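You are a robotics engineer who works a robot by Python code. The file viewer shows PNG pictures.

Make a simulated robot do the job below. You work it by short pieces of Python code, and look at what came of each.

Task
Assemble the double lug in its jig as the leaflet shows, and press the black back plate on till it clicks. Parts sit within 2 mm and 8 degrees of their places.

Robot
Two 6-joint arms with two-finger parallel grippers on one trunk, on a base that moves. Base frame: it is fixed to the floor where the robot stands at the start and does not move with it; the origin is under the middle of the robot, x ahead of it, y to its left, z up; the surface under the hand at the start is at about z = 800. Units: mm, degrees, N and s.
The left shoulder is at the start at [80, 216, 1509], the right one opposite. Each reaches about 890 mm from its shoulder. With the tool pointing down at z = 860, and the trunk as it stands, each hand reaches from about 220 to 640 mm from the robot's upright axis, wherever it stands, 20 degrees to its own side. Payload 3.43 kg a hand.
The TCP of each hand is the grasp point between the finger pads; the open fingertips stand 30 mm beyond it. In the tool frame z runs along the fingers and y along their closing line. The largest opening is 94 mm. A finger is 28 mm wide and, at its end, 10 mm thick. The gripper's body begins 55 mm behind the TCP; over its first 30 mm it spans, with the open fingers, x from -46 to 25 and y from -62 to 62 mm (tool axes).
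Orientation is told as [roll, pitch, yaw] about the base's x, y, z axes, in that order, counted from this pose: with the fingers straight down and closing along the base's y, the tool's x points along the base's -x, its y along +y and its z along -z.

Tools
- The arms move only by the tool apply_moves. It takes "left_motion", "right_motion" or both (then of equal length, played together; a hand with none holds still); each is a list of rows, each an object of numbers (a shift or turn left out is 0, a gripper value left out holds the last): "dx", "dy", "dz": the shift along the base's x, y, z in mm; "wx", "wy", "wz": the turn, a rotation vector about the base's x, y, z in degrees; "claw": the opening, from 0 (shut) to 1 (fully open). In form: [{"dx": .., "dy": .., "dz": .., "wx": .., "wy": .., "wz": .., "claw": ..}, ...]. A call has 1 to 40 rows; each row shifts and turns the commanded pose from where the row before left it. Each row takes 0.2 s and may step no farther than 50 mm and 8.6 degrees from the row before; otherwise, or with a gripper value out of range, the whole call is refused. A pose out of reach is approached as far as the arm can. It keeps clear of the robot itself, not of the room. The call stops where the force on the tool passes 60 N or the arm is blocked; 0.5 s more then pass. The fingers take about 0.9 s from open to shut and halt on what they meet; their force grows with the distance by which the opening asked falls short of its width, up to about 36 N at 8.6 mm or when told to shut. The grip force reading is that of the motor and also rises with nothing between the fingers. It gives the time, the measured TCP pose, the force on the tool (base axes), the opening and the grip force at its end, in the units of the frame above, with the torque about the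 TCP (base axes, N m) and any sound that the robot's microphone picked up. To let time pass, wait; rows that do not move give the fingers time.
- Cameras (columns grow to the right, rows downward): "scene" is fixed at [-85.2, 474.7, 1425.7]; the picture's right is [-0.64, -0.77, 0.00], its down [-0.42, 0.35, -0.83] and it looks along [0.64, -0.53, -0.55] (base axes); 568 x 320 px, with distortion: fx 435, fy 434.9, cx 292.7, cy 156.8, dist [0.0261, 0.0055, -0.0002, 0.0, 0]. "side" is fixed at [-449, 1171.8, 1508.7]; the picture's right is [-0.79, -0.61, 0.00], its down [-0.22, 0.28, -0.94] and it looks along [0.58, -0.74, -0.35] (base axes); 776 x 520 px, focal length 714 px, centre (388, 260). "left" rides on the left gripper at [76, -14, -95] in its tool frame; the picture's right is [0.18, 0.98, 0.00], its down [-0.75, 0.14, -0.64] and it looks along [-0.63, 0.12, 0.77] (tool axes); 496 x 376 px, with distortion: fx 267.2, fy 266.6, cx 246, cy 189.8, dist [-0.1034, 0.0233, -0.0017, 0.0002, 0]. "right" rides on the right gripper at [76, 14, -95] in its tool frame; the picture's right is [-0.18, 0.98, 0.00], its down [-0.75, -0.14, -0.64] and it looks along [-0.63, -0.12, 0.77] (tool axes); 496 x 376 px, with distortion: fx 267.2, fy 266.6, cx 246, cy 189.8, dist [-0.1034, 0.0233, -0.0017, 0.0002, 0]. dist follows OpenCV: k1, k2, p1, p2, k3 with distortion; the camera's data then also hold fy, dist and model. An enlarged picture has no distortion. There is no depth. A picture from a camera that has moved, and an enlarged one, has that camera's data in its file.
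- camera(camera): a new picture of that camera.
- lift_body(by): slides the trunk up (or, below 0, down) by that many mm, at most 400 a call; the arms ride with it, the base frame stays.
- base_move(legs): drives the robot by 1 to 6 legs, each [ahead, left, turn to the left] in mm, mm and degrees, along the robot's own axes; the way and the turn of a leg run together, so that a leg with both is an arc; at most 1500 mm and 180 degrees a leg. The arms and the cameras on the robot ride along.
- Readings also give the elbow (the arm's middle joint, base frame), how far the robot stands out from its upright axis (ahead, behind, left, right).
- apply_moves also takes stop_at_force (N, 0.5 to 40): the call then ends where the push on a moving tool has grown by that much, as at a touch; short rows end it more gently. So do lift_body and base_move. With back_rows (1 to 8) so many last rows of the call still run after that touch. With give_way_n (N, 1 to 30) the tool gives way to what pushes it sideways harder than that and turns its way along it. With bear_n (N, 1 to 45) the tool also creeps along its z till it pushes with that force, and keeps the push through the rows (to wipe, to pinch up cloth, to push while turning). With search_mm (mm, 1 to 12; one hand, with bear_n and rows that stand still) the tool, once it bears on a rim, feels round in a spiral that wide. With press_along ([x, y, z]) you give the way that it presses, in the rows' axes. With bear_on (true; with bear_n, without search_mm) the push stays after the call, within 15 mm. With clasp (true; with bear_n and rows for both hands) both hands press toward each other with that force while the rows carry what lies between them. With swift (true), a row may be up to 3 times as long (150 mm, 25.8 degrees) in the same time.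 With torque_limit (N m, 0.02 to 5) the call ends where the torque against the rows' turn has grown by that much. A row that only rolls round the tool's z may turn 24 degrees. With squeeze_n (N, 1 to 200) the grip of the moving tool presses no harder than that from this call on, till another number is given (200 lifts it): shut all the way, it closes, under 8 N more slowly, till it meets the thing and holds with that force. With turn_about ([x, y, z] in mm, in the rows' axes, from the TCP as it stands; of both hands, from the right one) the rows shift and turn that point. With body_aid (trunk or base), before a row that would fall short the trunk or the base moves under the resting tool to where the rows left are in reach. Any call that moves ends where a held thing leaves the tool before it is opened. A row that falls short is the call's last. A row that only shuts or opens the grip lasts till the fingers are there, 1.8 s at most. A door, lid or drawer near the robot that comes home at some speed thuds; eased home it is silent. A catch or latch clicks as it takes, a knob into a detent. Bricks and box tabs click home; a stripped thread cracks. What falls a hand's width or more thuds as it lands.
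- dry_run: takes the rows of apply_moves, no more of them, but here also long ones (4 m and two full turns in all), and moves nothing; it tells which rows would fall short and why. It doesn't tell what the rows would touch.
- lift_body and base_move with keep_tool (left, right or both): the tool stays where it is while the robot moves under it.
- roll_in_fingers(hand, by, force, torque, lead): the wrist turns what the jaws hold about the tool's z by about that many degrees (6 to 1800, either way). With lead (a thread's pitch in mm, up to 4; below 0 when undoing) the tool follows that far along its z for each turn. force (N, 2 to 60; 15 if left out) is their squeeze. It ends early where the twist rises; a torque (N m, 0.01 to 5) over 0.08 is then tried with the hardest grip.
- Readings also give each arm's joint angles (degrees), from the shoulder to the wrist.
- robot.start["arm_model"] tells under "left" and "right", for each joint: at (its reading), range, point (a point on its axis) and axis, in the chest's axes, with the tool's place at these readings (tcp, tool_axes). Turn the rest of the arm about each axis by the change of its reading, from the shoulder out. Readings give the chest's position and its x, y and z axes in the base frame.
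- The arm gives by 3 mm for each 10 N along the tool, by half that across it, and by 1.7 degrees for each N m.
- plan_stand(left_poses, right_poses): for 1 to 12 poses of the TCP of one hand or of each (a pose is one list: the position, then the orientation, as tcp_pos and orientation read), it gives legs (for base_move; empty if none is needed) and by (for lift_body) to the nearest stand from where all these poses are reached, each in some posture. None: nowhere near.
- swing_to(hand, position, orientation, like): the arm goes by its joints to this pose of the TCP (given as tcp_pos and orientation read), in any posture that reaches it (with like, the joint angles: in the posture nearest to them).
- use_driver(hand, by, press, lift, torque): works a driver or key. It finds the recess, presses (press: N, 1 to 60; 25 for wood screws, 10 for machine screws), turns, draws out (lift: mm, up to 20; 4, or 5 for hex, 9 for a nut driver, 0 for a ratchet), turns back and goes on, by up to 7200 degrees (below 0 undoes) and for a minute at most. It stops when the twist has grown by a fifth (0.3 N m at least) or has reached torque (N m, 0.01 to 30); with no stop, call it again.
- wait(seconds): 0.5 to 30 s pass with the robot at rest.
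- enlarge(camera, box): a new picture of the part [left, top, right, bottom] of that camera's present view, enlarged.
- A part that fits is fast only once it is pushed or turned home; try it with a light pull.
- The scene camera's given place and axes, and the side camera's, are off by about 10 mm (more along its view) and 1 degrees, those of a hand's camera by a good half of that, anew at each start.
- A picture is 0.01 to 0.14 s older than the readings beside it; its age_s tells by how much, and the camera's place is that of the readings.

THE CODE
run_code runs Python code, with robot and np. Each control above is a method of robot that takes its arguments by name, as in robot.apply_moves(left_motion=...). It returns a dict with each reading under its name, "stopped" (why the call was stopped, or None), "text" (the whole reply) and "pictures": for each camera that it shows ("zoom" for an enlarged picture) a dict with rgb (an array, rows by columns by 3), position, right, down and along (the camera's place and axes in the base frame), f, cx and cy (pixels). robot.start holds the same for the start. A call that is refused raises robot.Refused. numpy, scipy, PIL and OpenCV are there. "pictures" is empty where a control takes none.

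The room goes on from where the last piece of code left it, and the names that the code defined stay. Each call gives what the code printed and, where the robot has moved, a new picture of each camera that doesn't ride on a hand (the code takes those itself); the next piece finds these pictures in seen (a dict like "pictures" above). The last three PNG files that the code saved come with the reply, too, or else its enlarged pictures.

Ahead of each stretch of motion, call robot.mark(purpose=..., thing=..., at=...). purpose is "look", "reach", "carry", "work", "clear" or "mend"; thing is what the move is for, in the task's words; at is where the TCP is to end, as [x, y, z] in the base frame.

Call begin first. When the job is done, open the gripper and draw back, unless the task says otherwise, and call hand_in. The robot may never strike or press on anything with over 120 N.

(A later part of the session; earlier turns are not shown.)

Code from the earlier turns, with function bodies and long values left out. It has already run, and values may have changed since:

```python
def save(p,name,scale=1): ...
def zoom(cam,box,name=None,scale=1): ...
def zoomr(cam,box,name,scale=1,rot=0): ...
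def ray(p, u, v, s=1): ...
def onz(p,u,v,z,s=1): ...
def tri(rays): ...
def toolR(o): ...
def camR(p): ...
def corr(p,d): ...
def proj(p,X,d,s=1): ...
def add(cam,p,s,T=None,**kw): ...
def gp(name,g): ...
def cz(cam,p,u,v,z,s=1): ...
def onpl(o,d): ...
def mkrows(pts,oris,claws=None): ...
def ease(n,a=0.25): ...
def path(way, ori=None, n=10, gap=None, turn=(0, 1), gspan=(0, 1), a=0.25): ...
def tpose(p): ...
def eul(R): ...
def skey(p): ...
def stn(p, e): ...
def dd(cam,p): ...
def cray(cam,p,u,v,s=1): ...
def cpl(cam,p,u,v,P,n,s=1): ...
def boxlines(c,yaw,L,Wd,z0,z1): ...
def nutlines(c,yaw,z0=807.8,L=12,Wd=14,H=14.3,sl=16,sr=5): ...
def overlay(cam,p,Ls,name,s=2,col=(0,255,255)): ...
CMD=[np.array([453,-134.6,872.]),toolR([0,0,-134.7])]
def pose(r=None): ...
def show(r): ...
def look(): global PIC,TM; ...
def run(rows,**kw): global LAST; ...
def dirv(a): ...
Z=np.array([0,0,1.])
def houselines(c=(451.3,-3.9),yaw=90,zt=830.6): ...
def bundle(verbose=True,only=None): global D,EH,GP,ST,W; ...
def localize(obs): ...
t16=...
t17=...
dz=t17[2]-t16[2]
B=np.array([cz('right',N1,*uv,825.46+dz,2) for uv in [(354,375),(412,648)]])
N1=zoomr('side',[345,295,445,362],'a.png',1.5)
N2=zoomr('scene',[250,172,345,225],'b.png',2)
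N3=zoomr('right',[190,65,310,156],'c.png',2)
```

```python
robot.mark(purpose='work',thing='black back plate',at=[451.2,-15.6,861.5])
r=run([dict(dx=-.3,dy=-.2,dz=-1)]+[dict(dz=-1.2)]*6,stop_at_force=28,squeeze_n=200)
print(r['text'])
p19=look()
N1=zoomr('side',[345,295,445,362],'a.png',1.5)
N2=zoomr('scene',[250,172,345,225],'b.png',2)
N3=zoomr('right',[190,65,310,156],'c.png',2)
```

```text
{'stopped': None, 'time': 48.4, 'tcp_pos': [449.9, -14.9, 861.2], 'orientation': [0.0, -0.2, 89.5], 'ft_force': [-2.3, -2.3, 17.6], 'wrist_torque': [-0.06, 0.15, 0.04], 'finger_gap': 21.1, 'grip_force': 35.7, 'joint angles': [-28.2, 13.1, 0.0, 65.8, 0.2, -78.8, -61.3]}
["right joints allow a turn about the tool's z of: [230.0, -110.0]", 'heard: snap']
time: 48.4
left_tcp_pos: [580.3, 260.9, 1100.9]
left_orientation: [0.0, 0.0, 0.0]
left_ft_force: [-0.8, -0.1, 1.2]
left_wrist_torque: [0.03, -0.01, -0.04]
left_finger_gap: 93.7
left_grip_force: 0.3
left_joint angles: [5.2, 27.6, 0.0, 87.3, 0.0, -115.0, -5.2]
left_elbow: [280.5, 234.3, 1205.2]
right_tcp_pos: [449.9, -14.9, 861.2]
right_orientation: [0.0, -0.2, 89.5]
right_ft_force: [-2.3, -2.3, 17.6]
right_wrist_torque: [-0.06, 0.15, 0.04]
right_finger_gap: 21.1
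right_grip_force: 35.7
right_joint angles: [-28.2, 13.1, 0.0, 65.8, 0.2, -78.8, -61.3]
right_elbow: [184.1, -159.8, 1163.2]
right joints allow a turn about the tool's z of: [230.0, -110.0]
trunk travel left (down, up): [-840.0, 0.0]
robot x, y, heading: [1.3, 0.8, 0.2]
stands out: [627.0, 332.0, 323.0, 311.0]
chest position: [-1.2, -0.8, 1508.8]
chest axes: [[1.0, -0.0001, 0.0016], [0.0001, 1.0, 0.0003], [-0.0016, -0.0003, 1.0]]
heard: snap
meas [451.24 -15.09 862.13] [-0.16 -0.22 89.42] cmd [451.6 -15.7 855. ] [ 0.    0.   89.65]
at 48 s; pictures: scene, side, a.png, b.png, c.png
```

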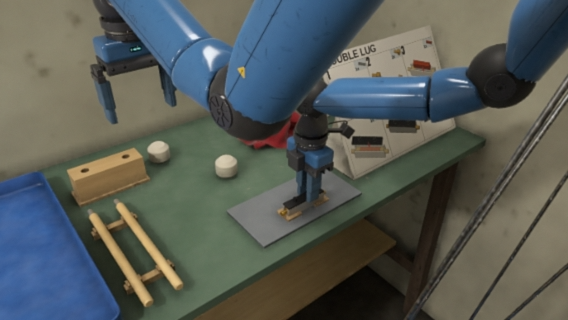

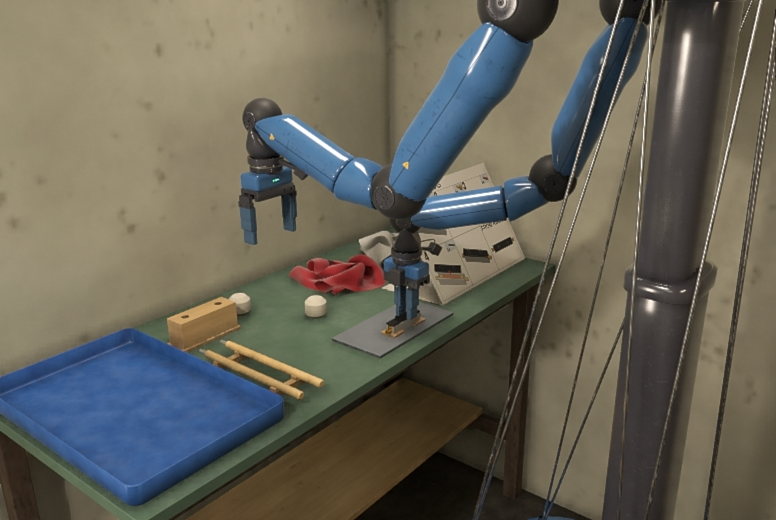

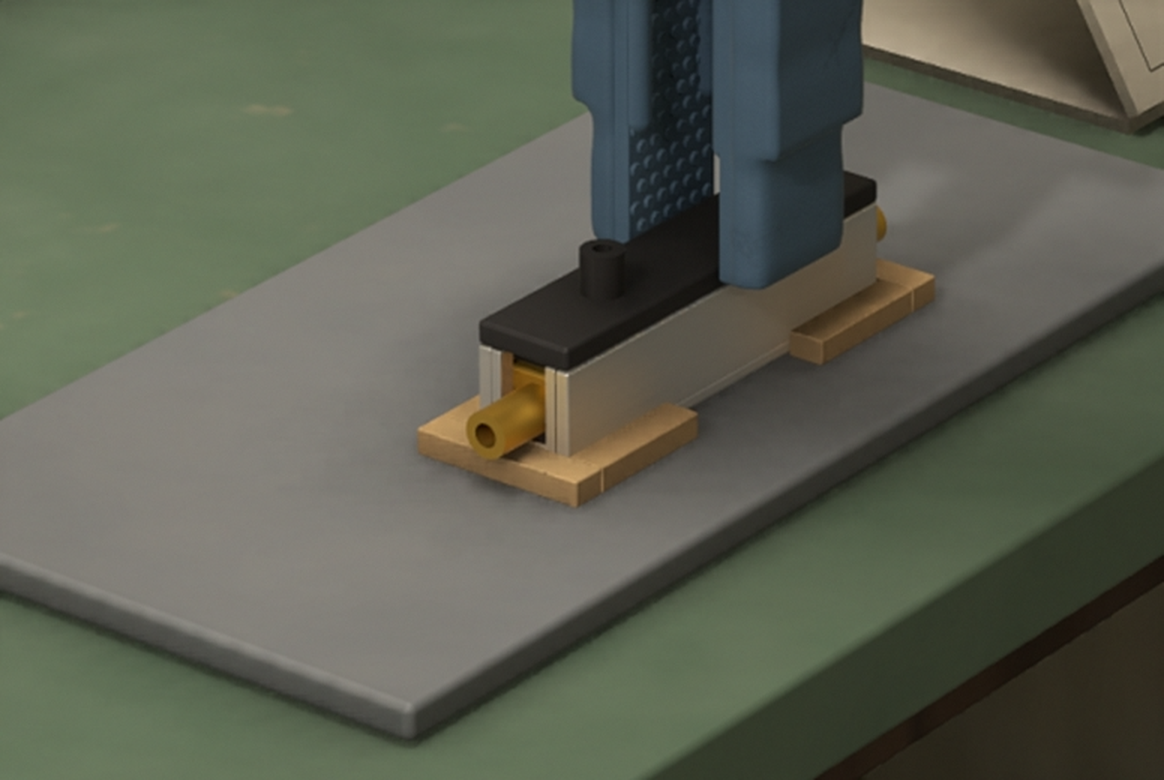

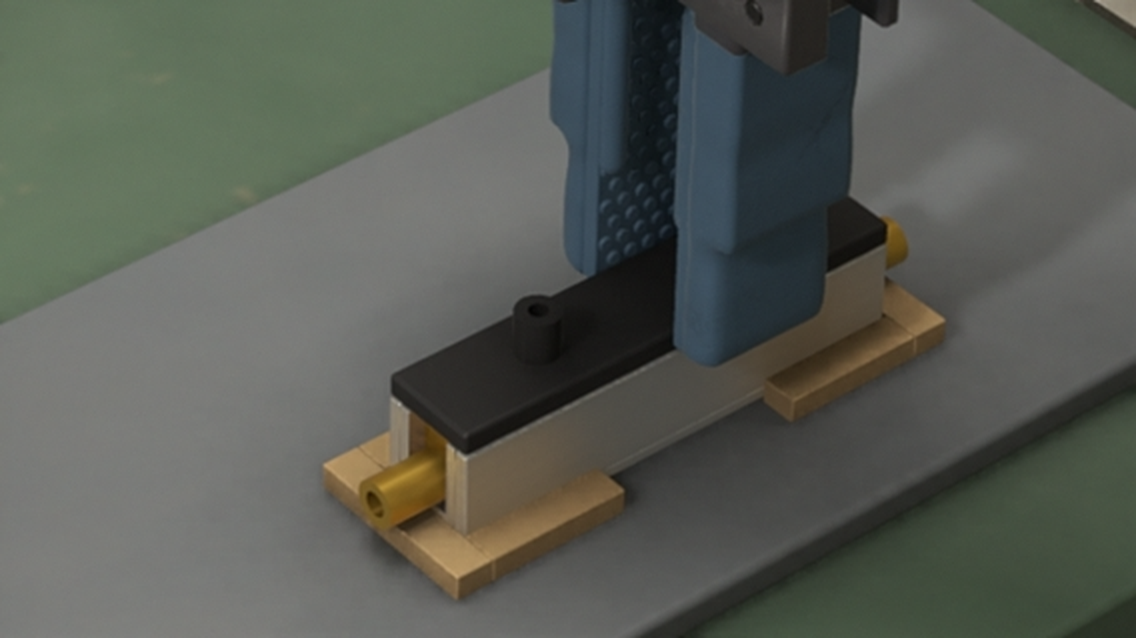

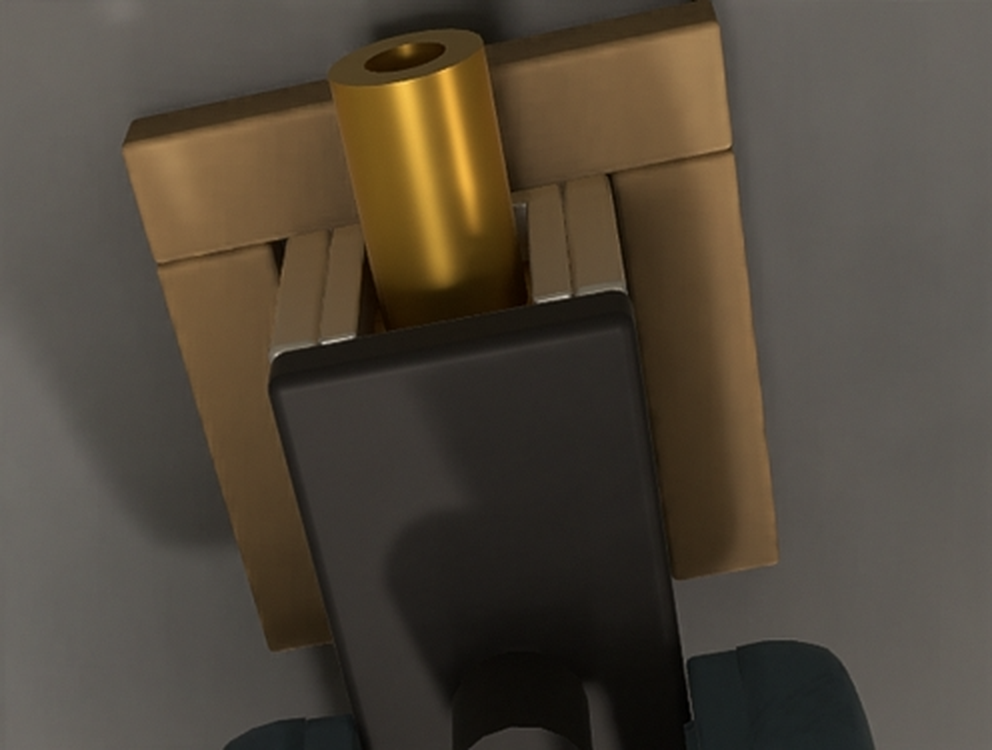

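```python
robot.mark(purpose='work',thing='black back plate',at=[451.2,-15.6,864.2])
r=run([dict(dz=2.2),dict(dz=2.2)])
if r['right_ft_force'][2]>3:
    r=run([dict(dz=2.5),dict(dz=2),dict(dz=1.4)])
p20=look()
N1=zoomr('side',[345,295,445,362],'a.png',1.5)
N2=zoomr('scene',[250,172,345,225],'b.png',2)
N3=zoomr('right',[190,65,310,156],'c.png',2)
```

```text
{'stopped': None, 'time': 49.1, 'tcp_pos': [450.0, -14.8, 861.2], 'orientation': [0.0, -0.1, 89.5], 'ft_force': [-2.7, -1.9, 9.5], 'wrist_torque': [0.04, 0.12, 0.07], 'finger_gap': 21.1, 'grip_force': 35.9, 'joint angles': [-28.3, 12.9, 0.0, 66.2, 0.1, -79.1, -61.2]}
["right joints allow a turn about the tool's z of: [230.0, -110.0]"]
{'stopped': None, 'time': 49.9, 'tcp_pos': [451.0, -13.8, 864.7], 'orientation': [-0.1, 0.0, 89.5], 'ft_force': [0.4, 0.3, -2.4], 'wrist_torque': [-0.02, 0.0, 0.03], 'finger_gap': 21.1, 'grip_force': 35.4, 'joint angles': [-28.4, 12.6, 0.0, 67.2, 0.0, -79.7, -61.0]}
["right joints allow a turn about the tool's z of: [230.0, -110.0]"]
meas [450.16 -14.43 864.59] [-0.26 -0.02 89.38] cmd [451.6 -15.7 865.3] [ 0.    0.   89.65]
at 50 s; pictures: scene, side, a.png, b.png, c.png
```

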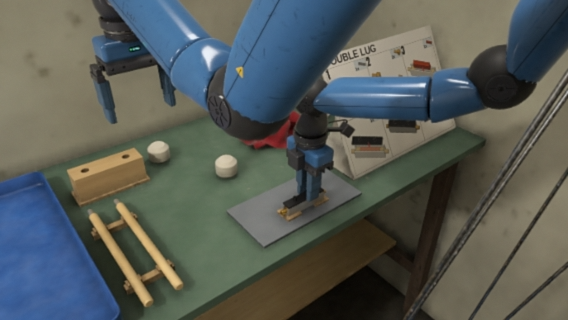

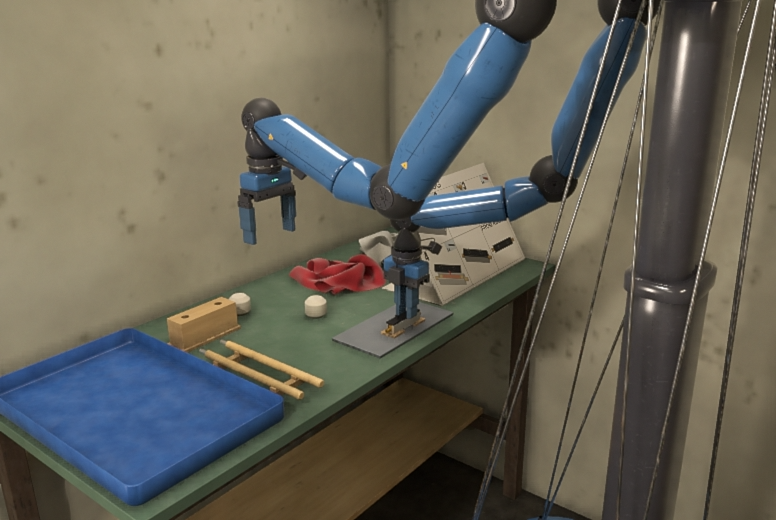

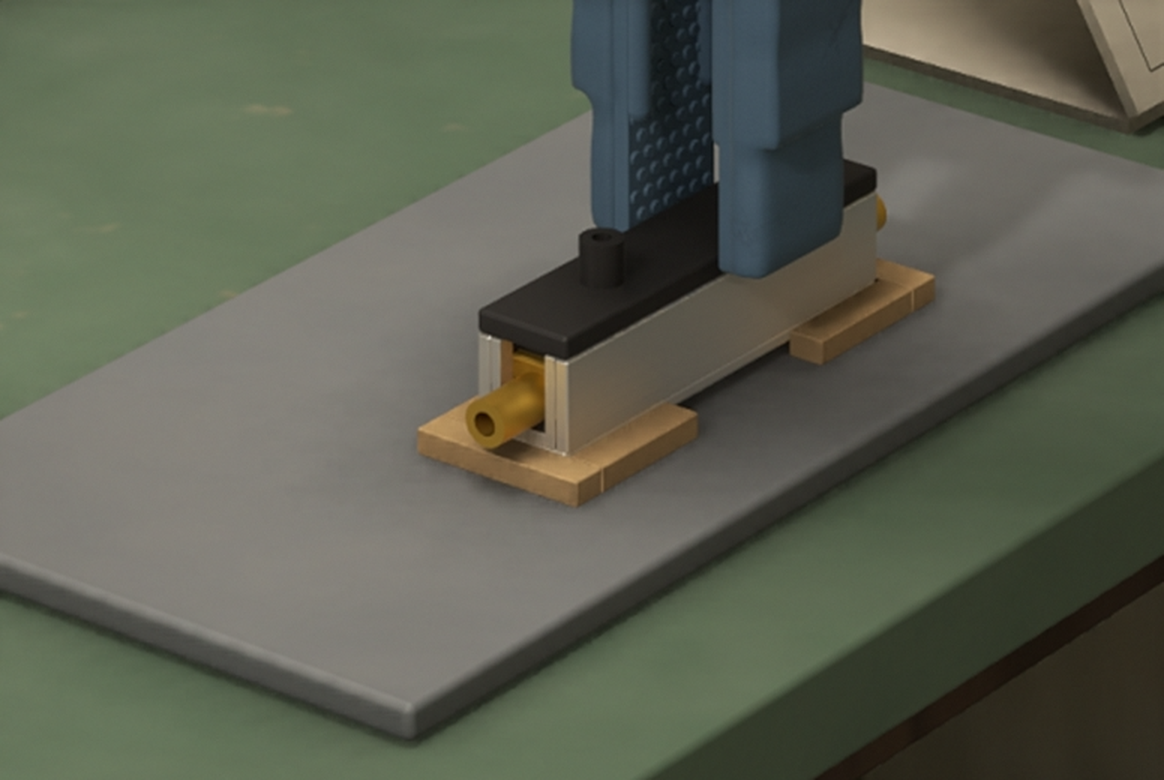

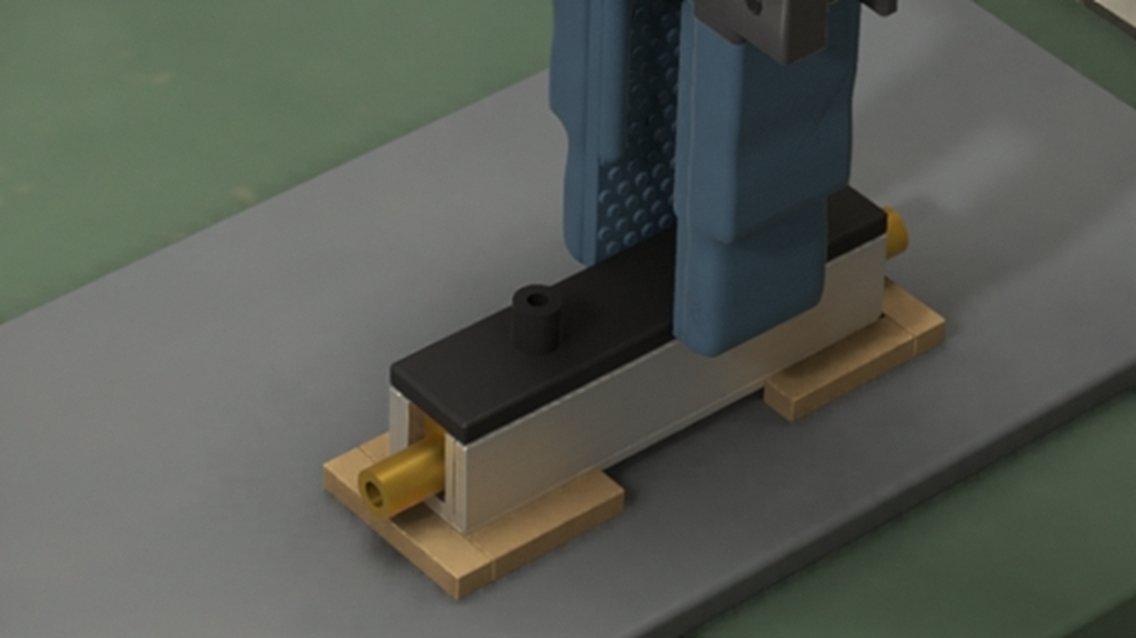

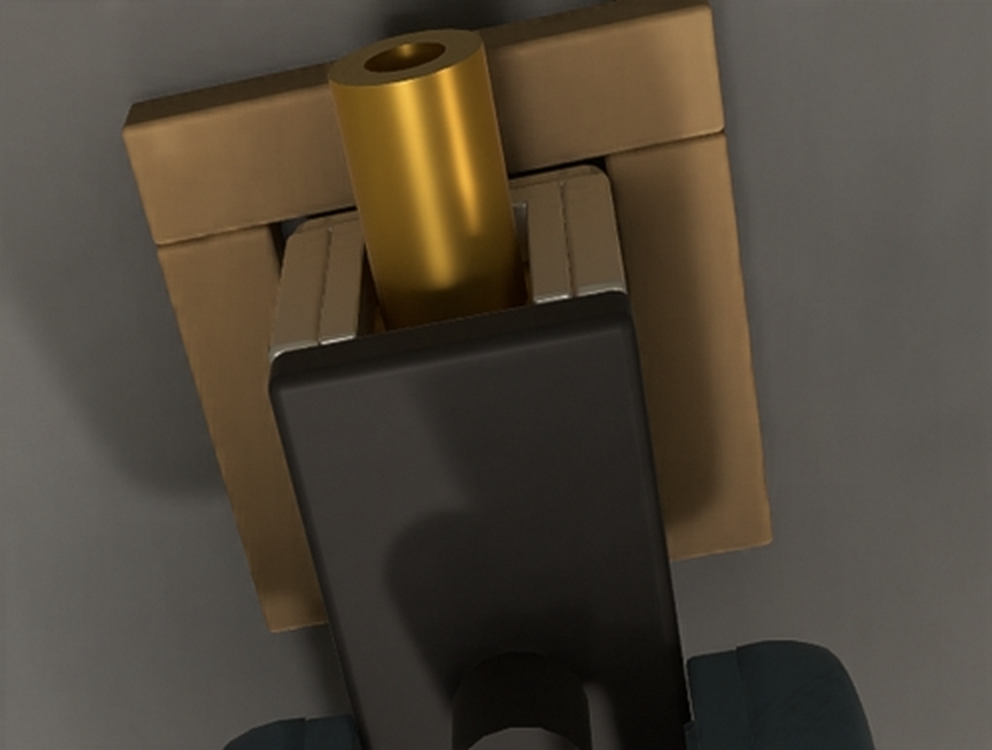

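```python
robot.mark(purpose='carry',thing='double lug',at=[451.2,-15.6,862])
r=run([dict(dz=-1.6,dy=-.2),dict(dz=-1.5)],stop_at_force=6)
end=np.array([425,-50,985.])
robot.mark(purpose='clear',thing='double lug',at=end.tolist())
p0=CMD[0].copy()
rows=[dict(claw=40/94)]+path([p0+50*Z,p0+90*Z,end],n=8,a=.35)
for i,w in enumerate(rows[1:]): w['claw']=min(1,(40+9*i)/94)
run(rows)
```

```text
{'stopped': None, 'time': 50.8, 'tcp_pos': [450.4, -14.5, 862.5], 'orientation': [0.0, -0.1, 89.5], 'ft_force': [-0.6, 0.0, -0.5], 'wrist_torque': [0.02, 0.02, 0.02], 'finger_gap': 21.1, 'grip_force': 35.6, 'joint angles': [-28.3, 12.7, 0.0, 66.5, 0.1, -79.1, -61.1]}
["right joints allow a turn about the tool's z of: [230.0, -110.0]"]
{'stopped': None, 'time': 53.5, 'tcp_pos': [423.8, -48.5, 984.0], 'orientation': [-0.2, 0.0, 89.6], 'ft_force': [-0.8, 1.0, 0.5], 'wrist_torque': [0.02, 0.01, -0.03], 'finger_gap': 93.6, 'grip_force': 0.0, 'joint angles': [-25.9, 4.3, 0.0, 99.5, 0.0, -103.6, -63.6]}
["right joints allow a turn about the tool's z of: [230.0, -100.0]"]
at 54 s; pictures: scene, side
```

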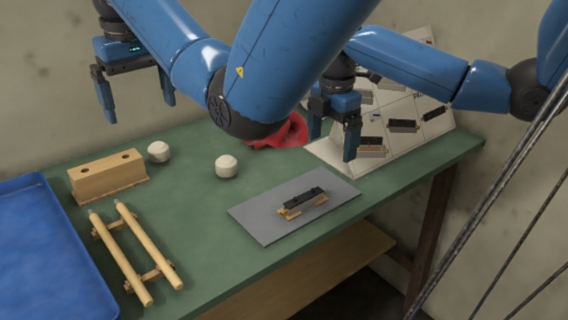

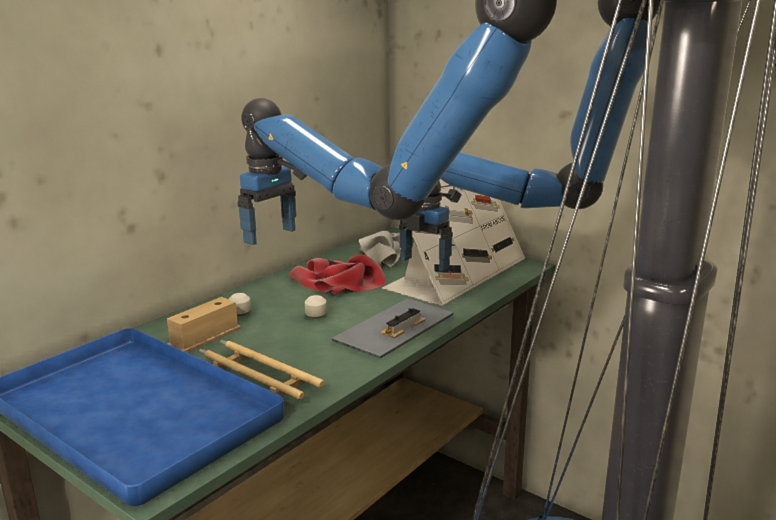

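```python
p21=look()
N1=zoomr('side',[345,295,445,362],'a.png',1.5)
N2=zoomr('scene',[250,172,345,225],'b.png',2)
uv=proj(p21,np.array([451.2,-4,830]),D['right']); print(uv)
N3=zoomr('right',[int(uv[0]-80),int(uv[1]-65),int(uv[0]+80),int(uv[1]+56)],'c.png',2)
```

```text
meas [423.37 -49.9  984.14] [-0.42 -0.03 89.43] cmd [425. -50. 985.] [ 0.    0.   89.65]
[235.24 138.5 ]
at 54 s; pictures: a.png, b.png, c.png
```

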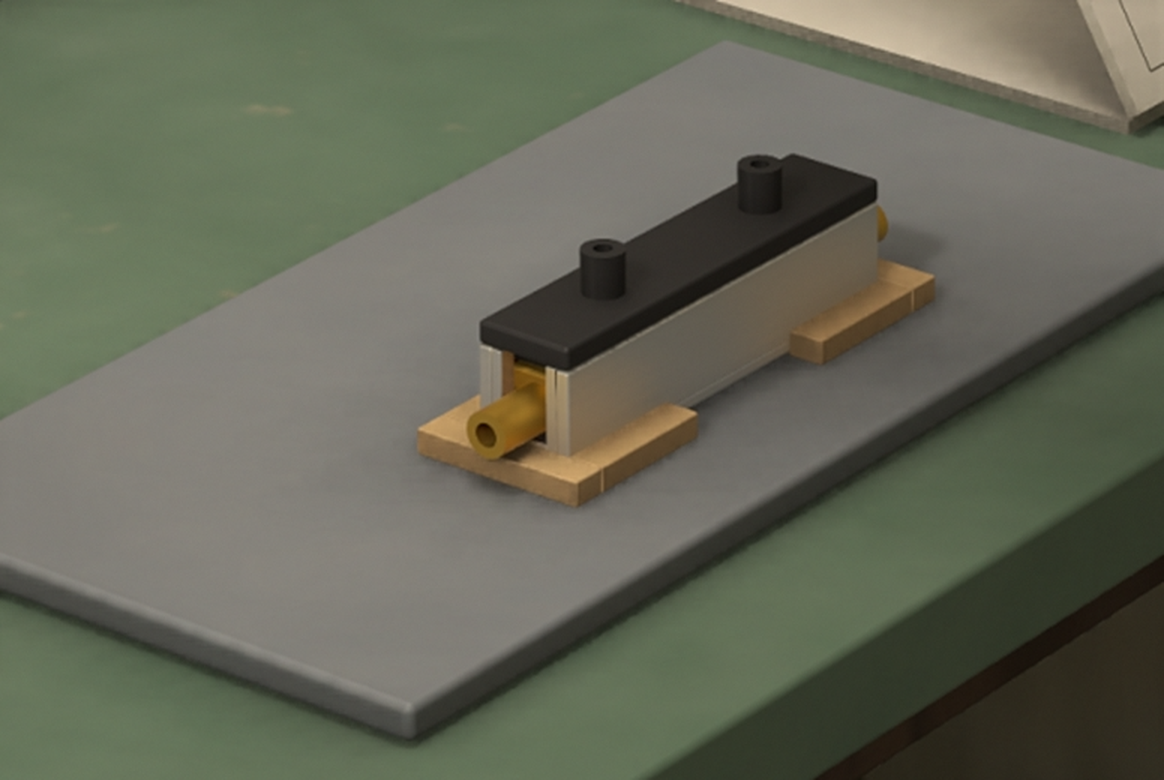

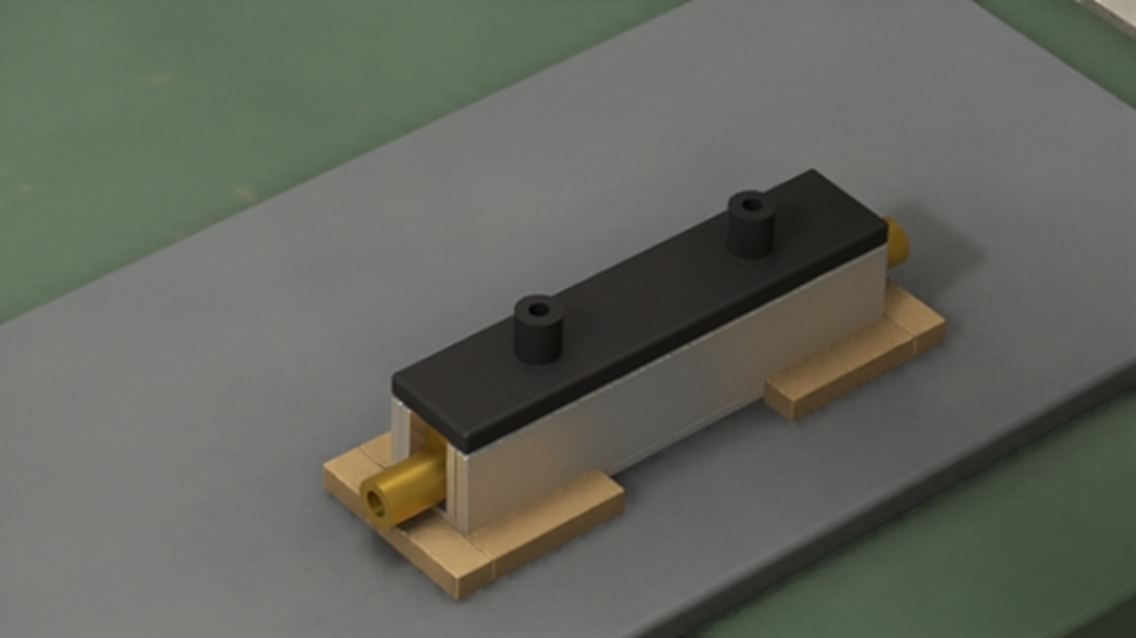

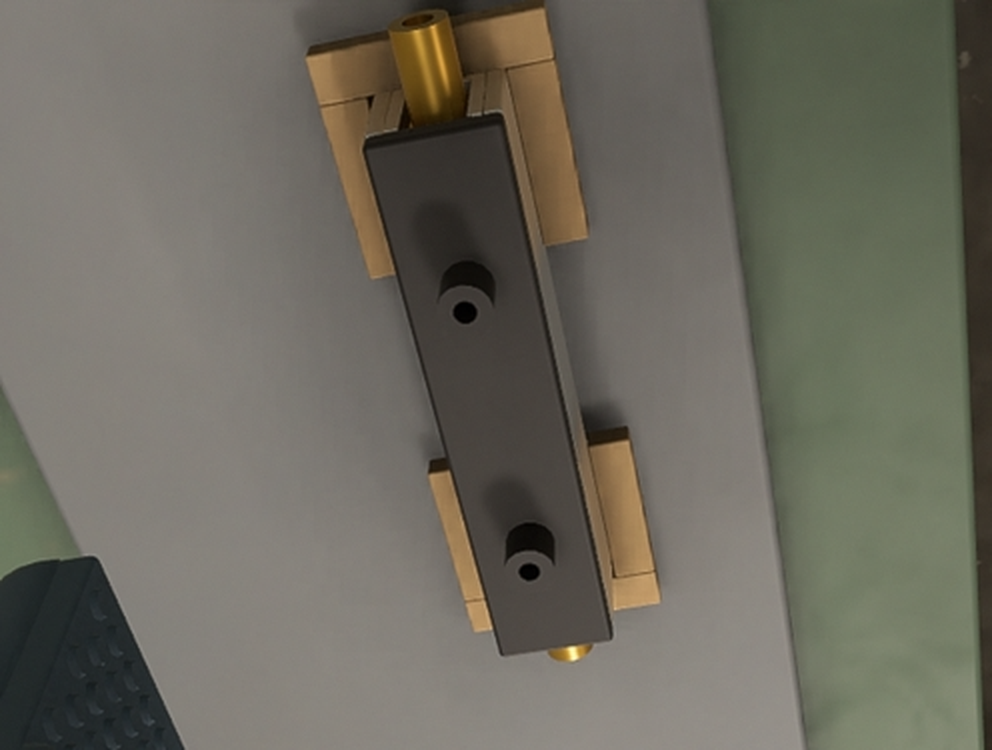

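Request:
hand_in()

```text
Handed in.
```

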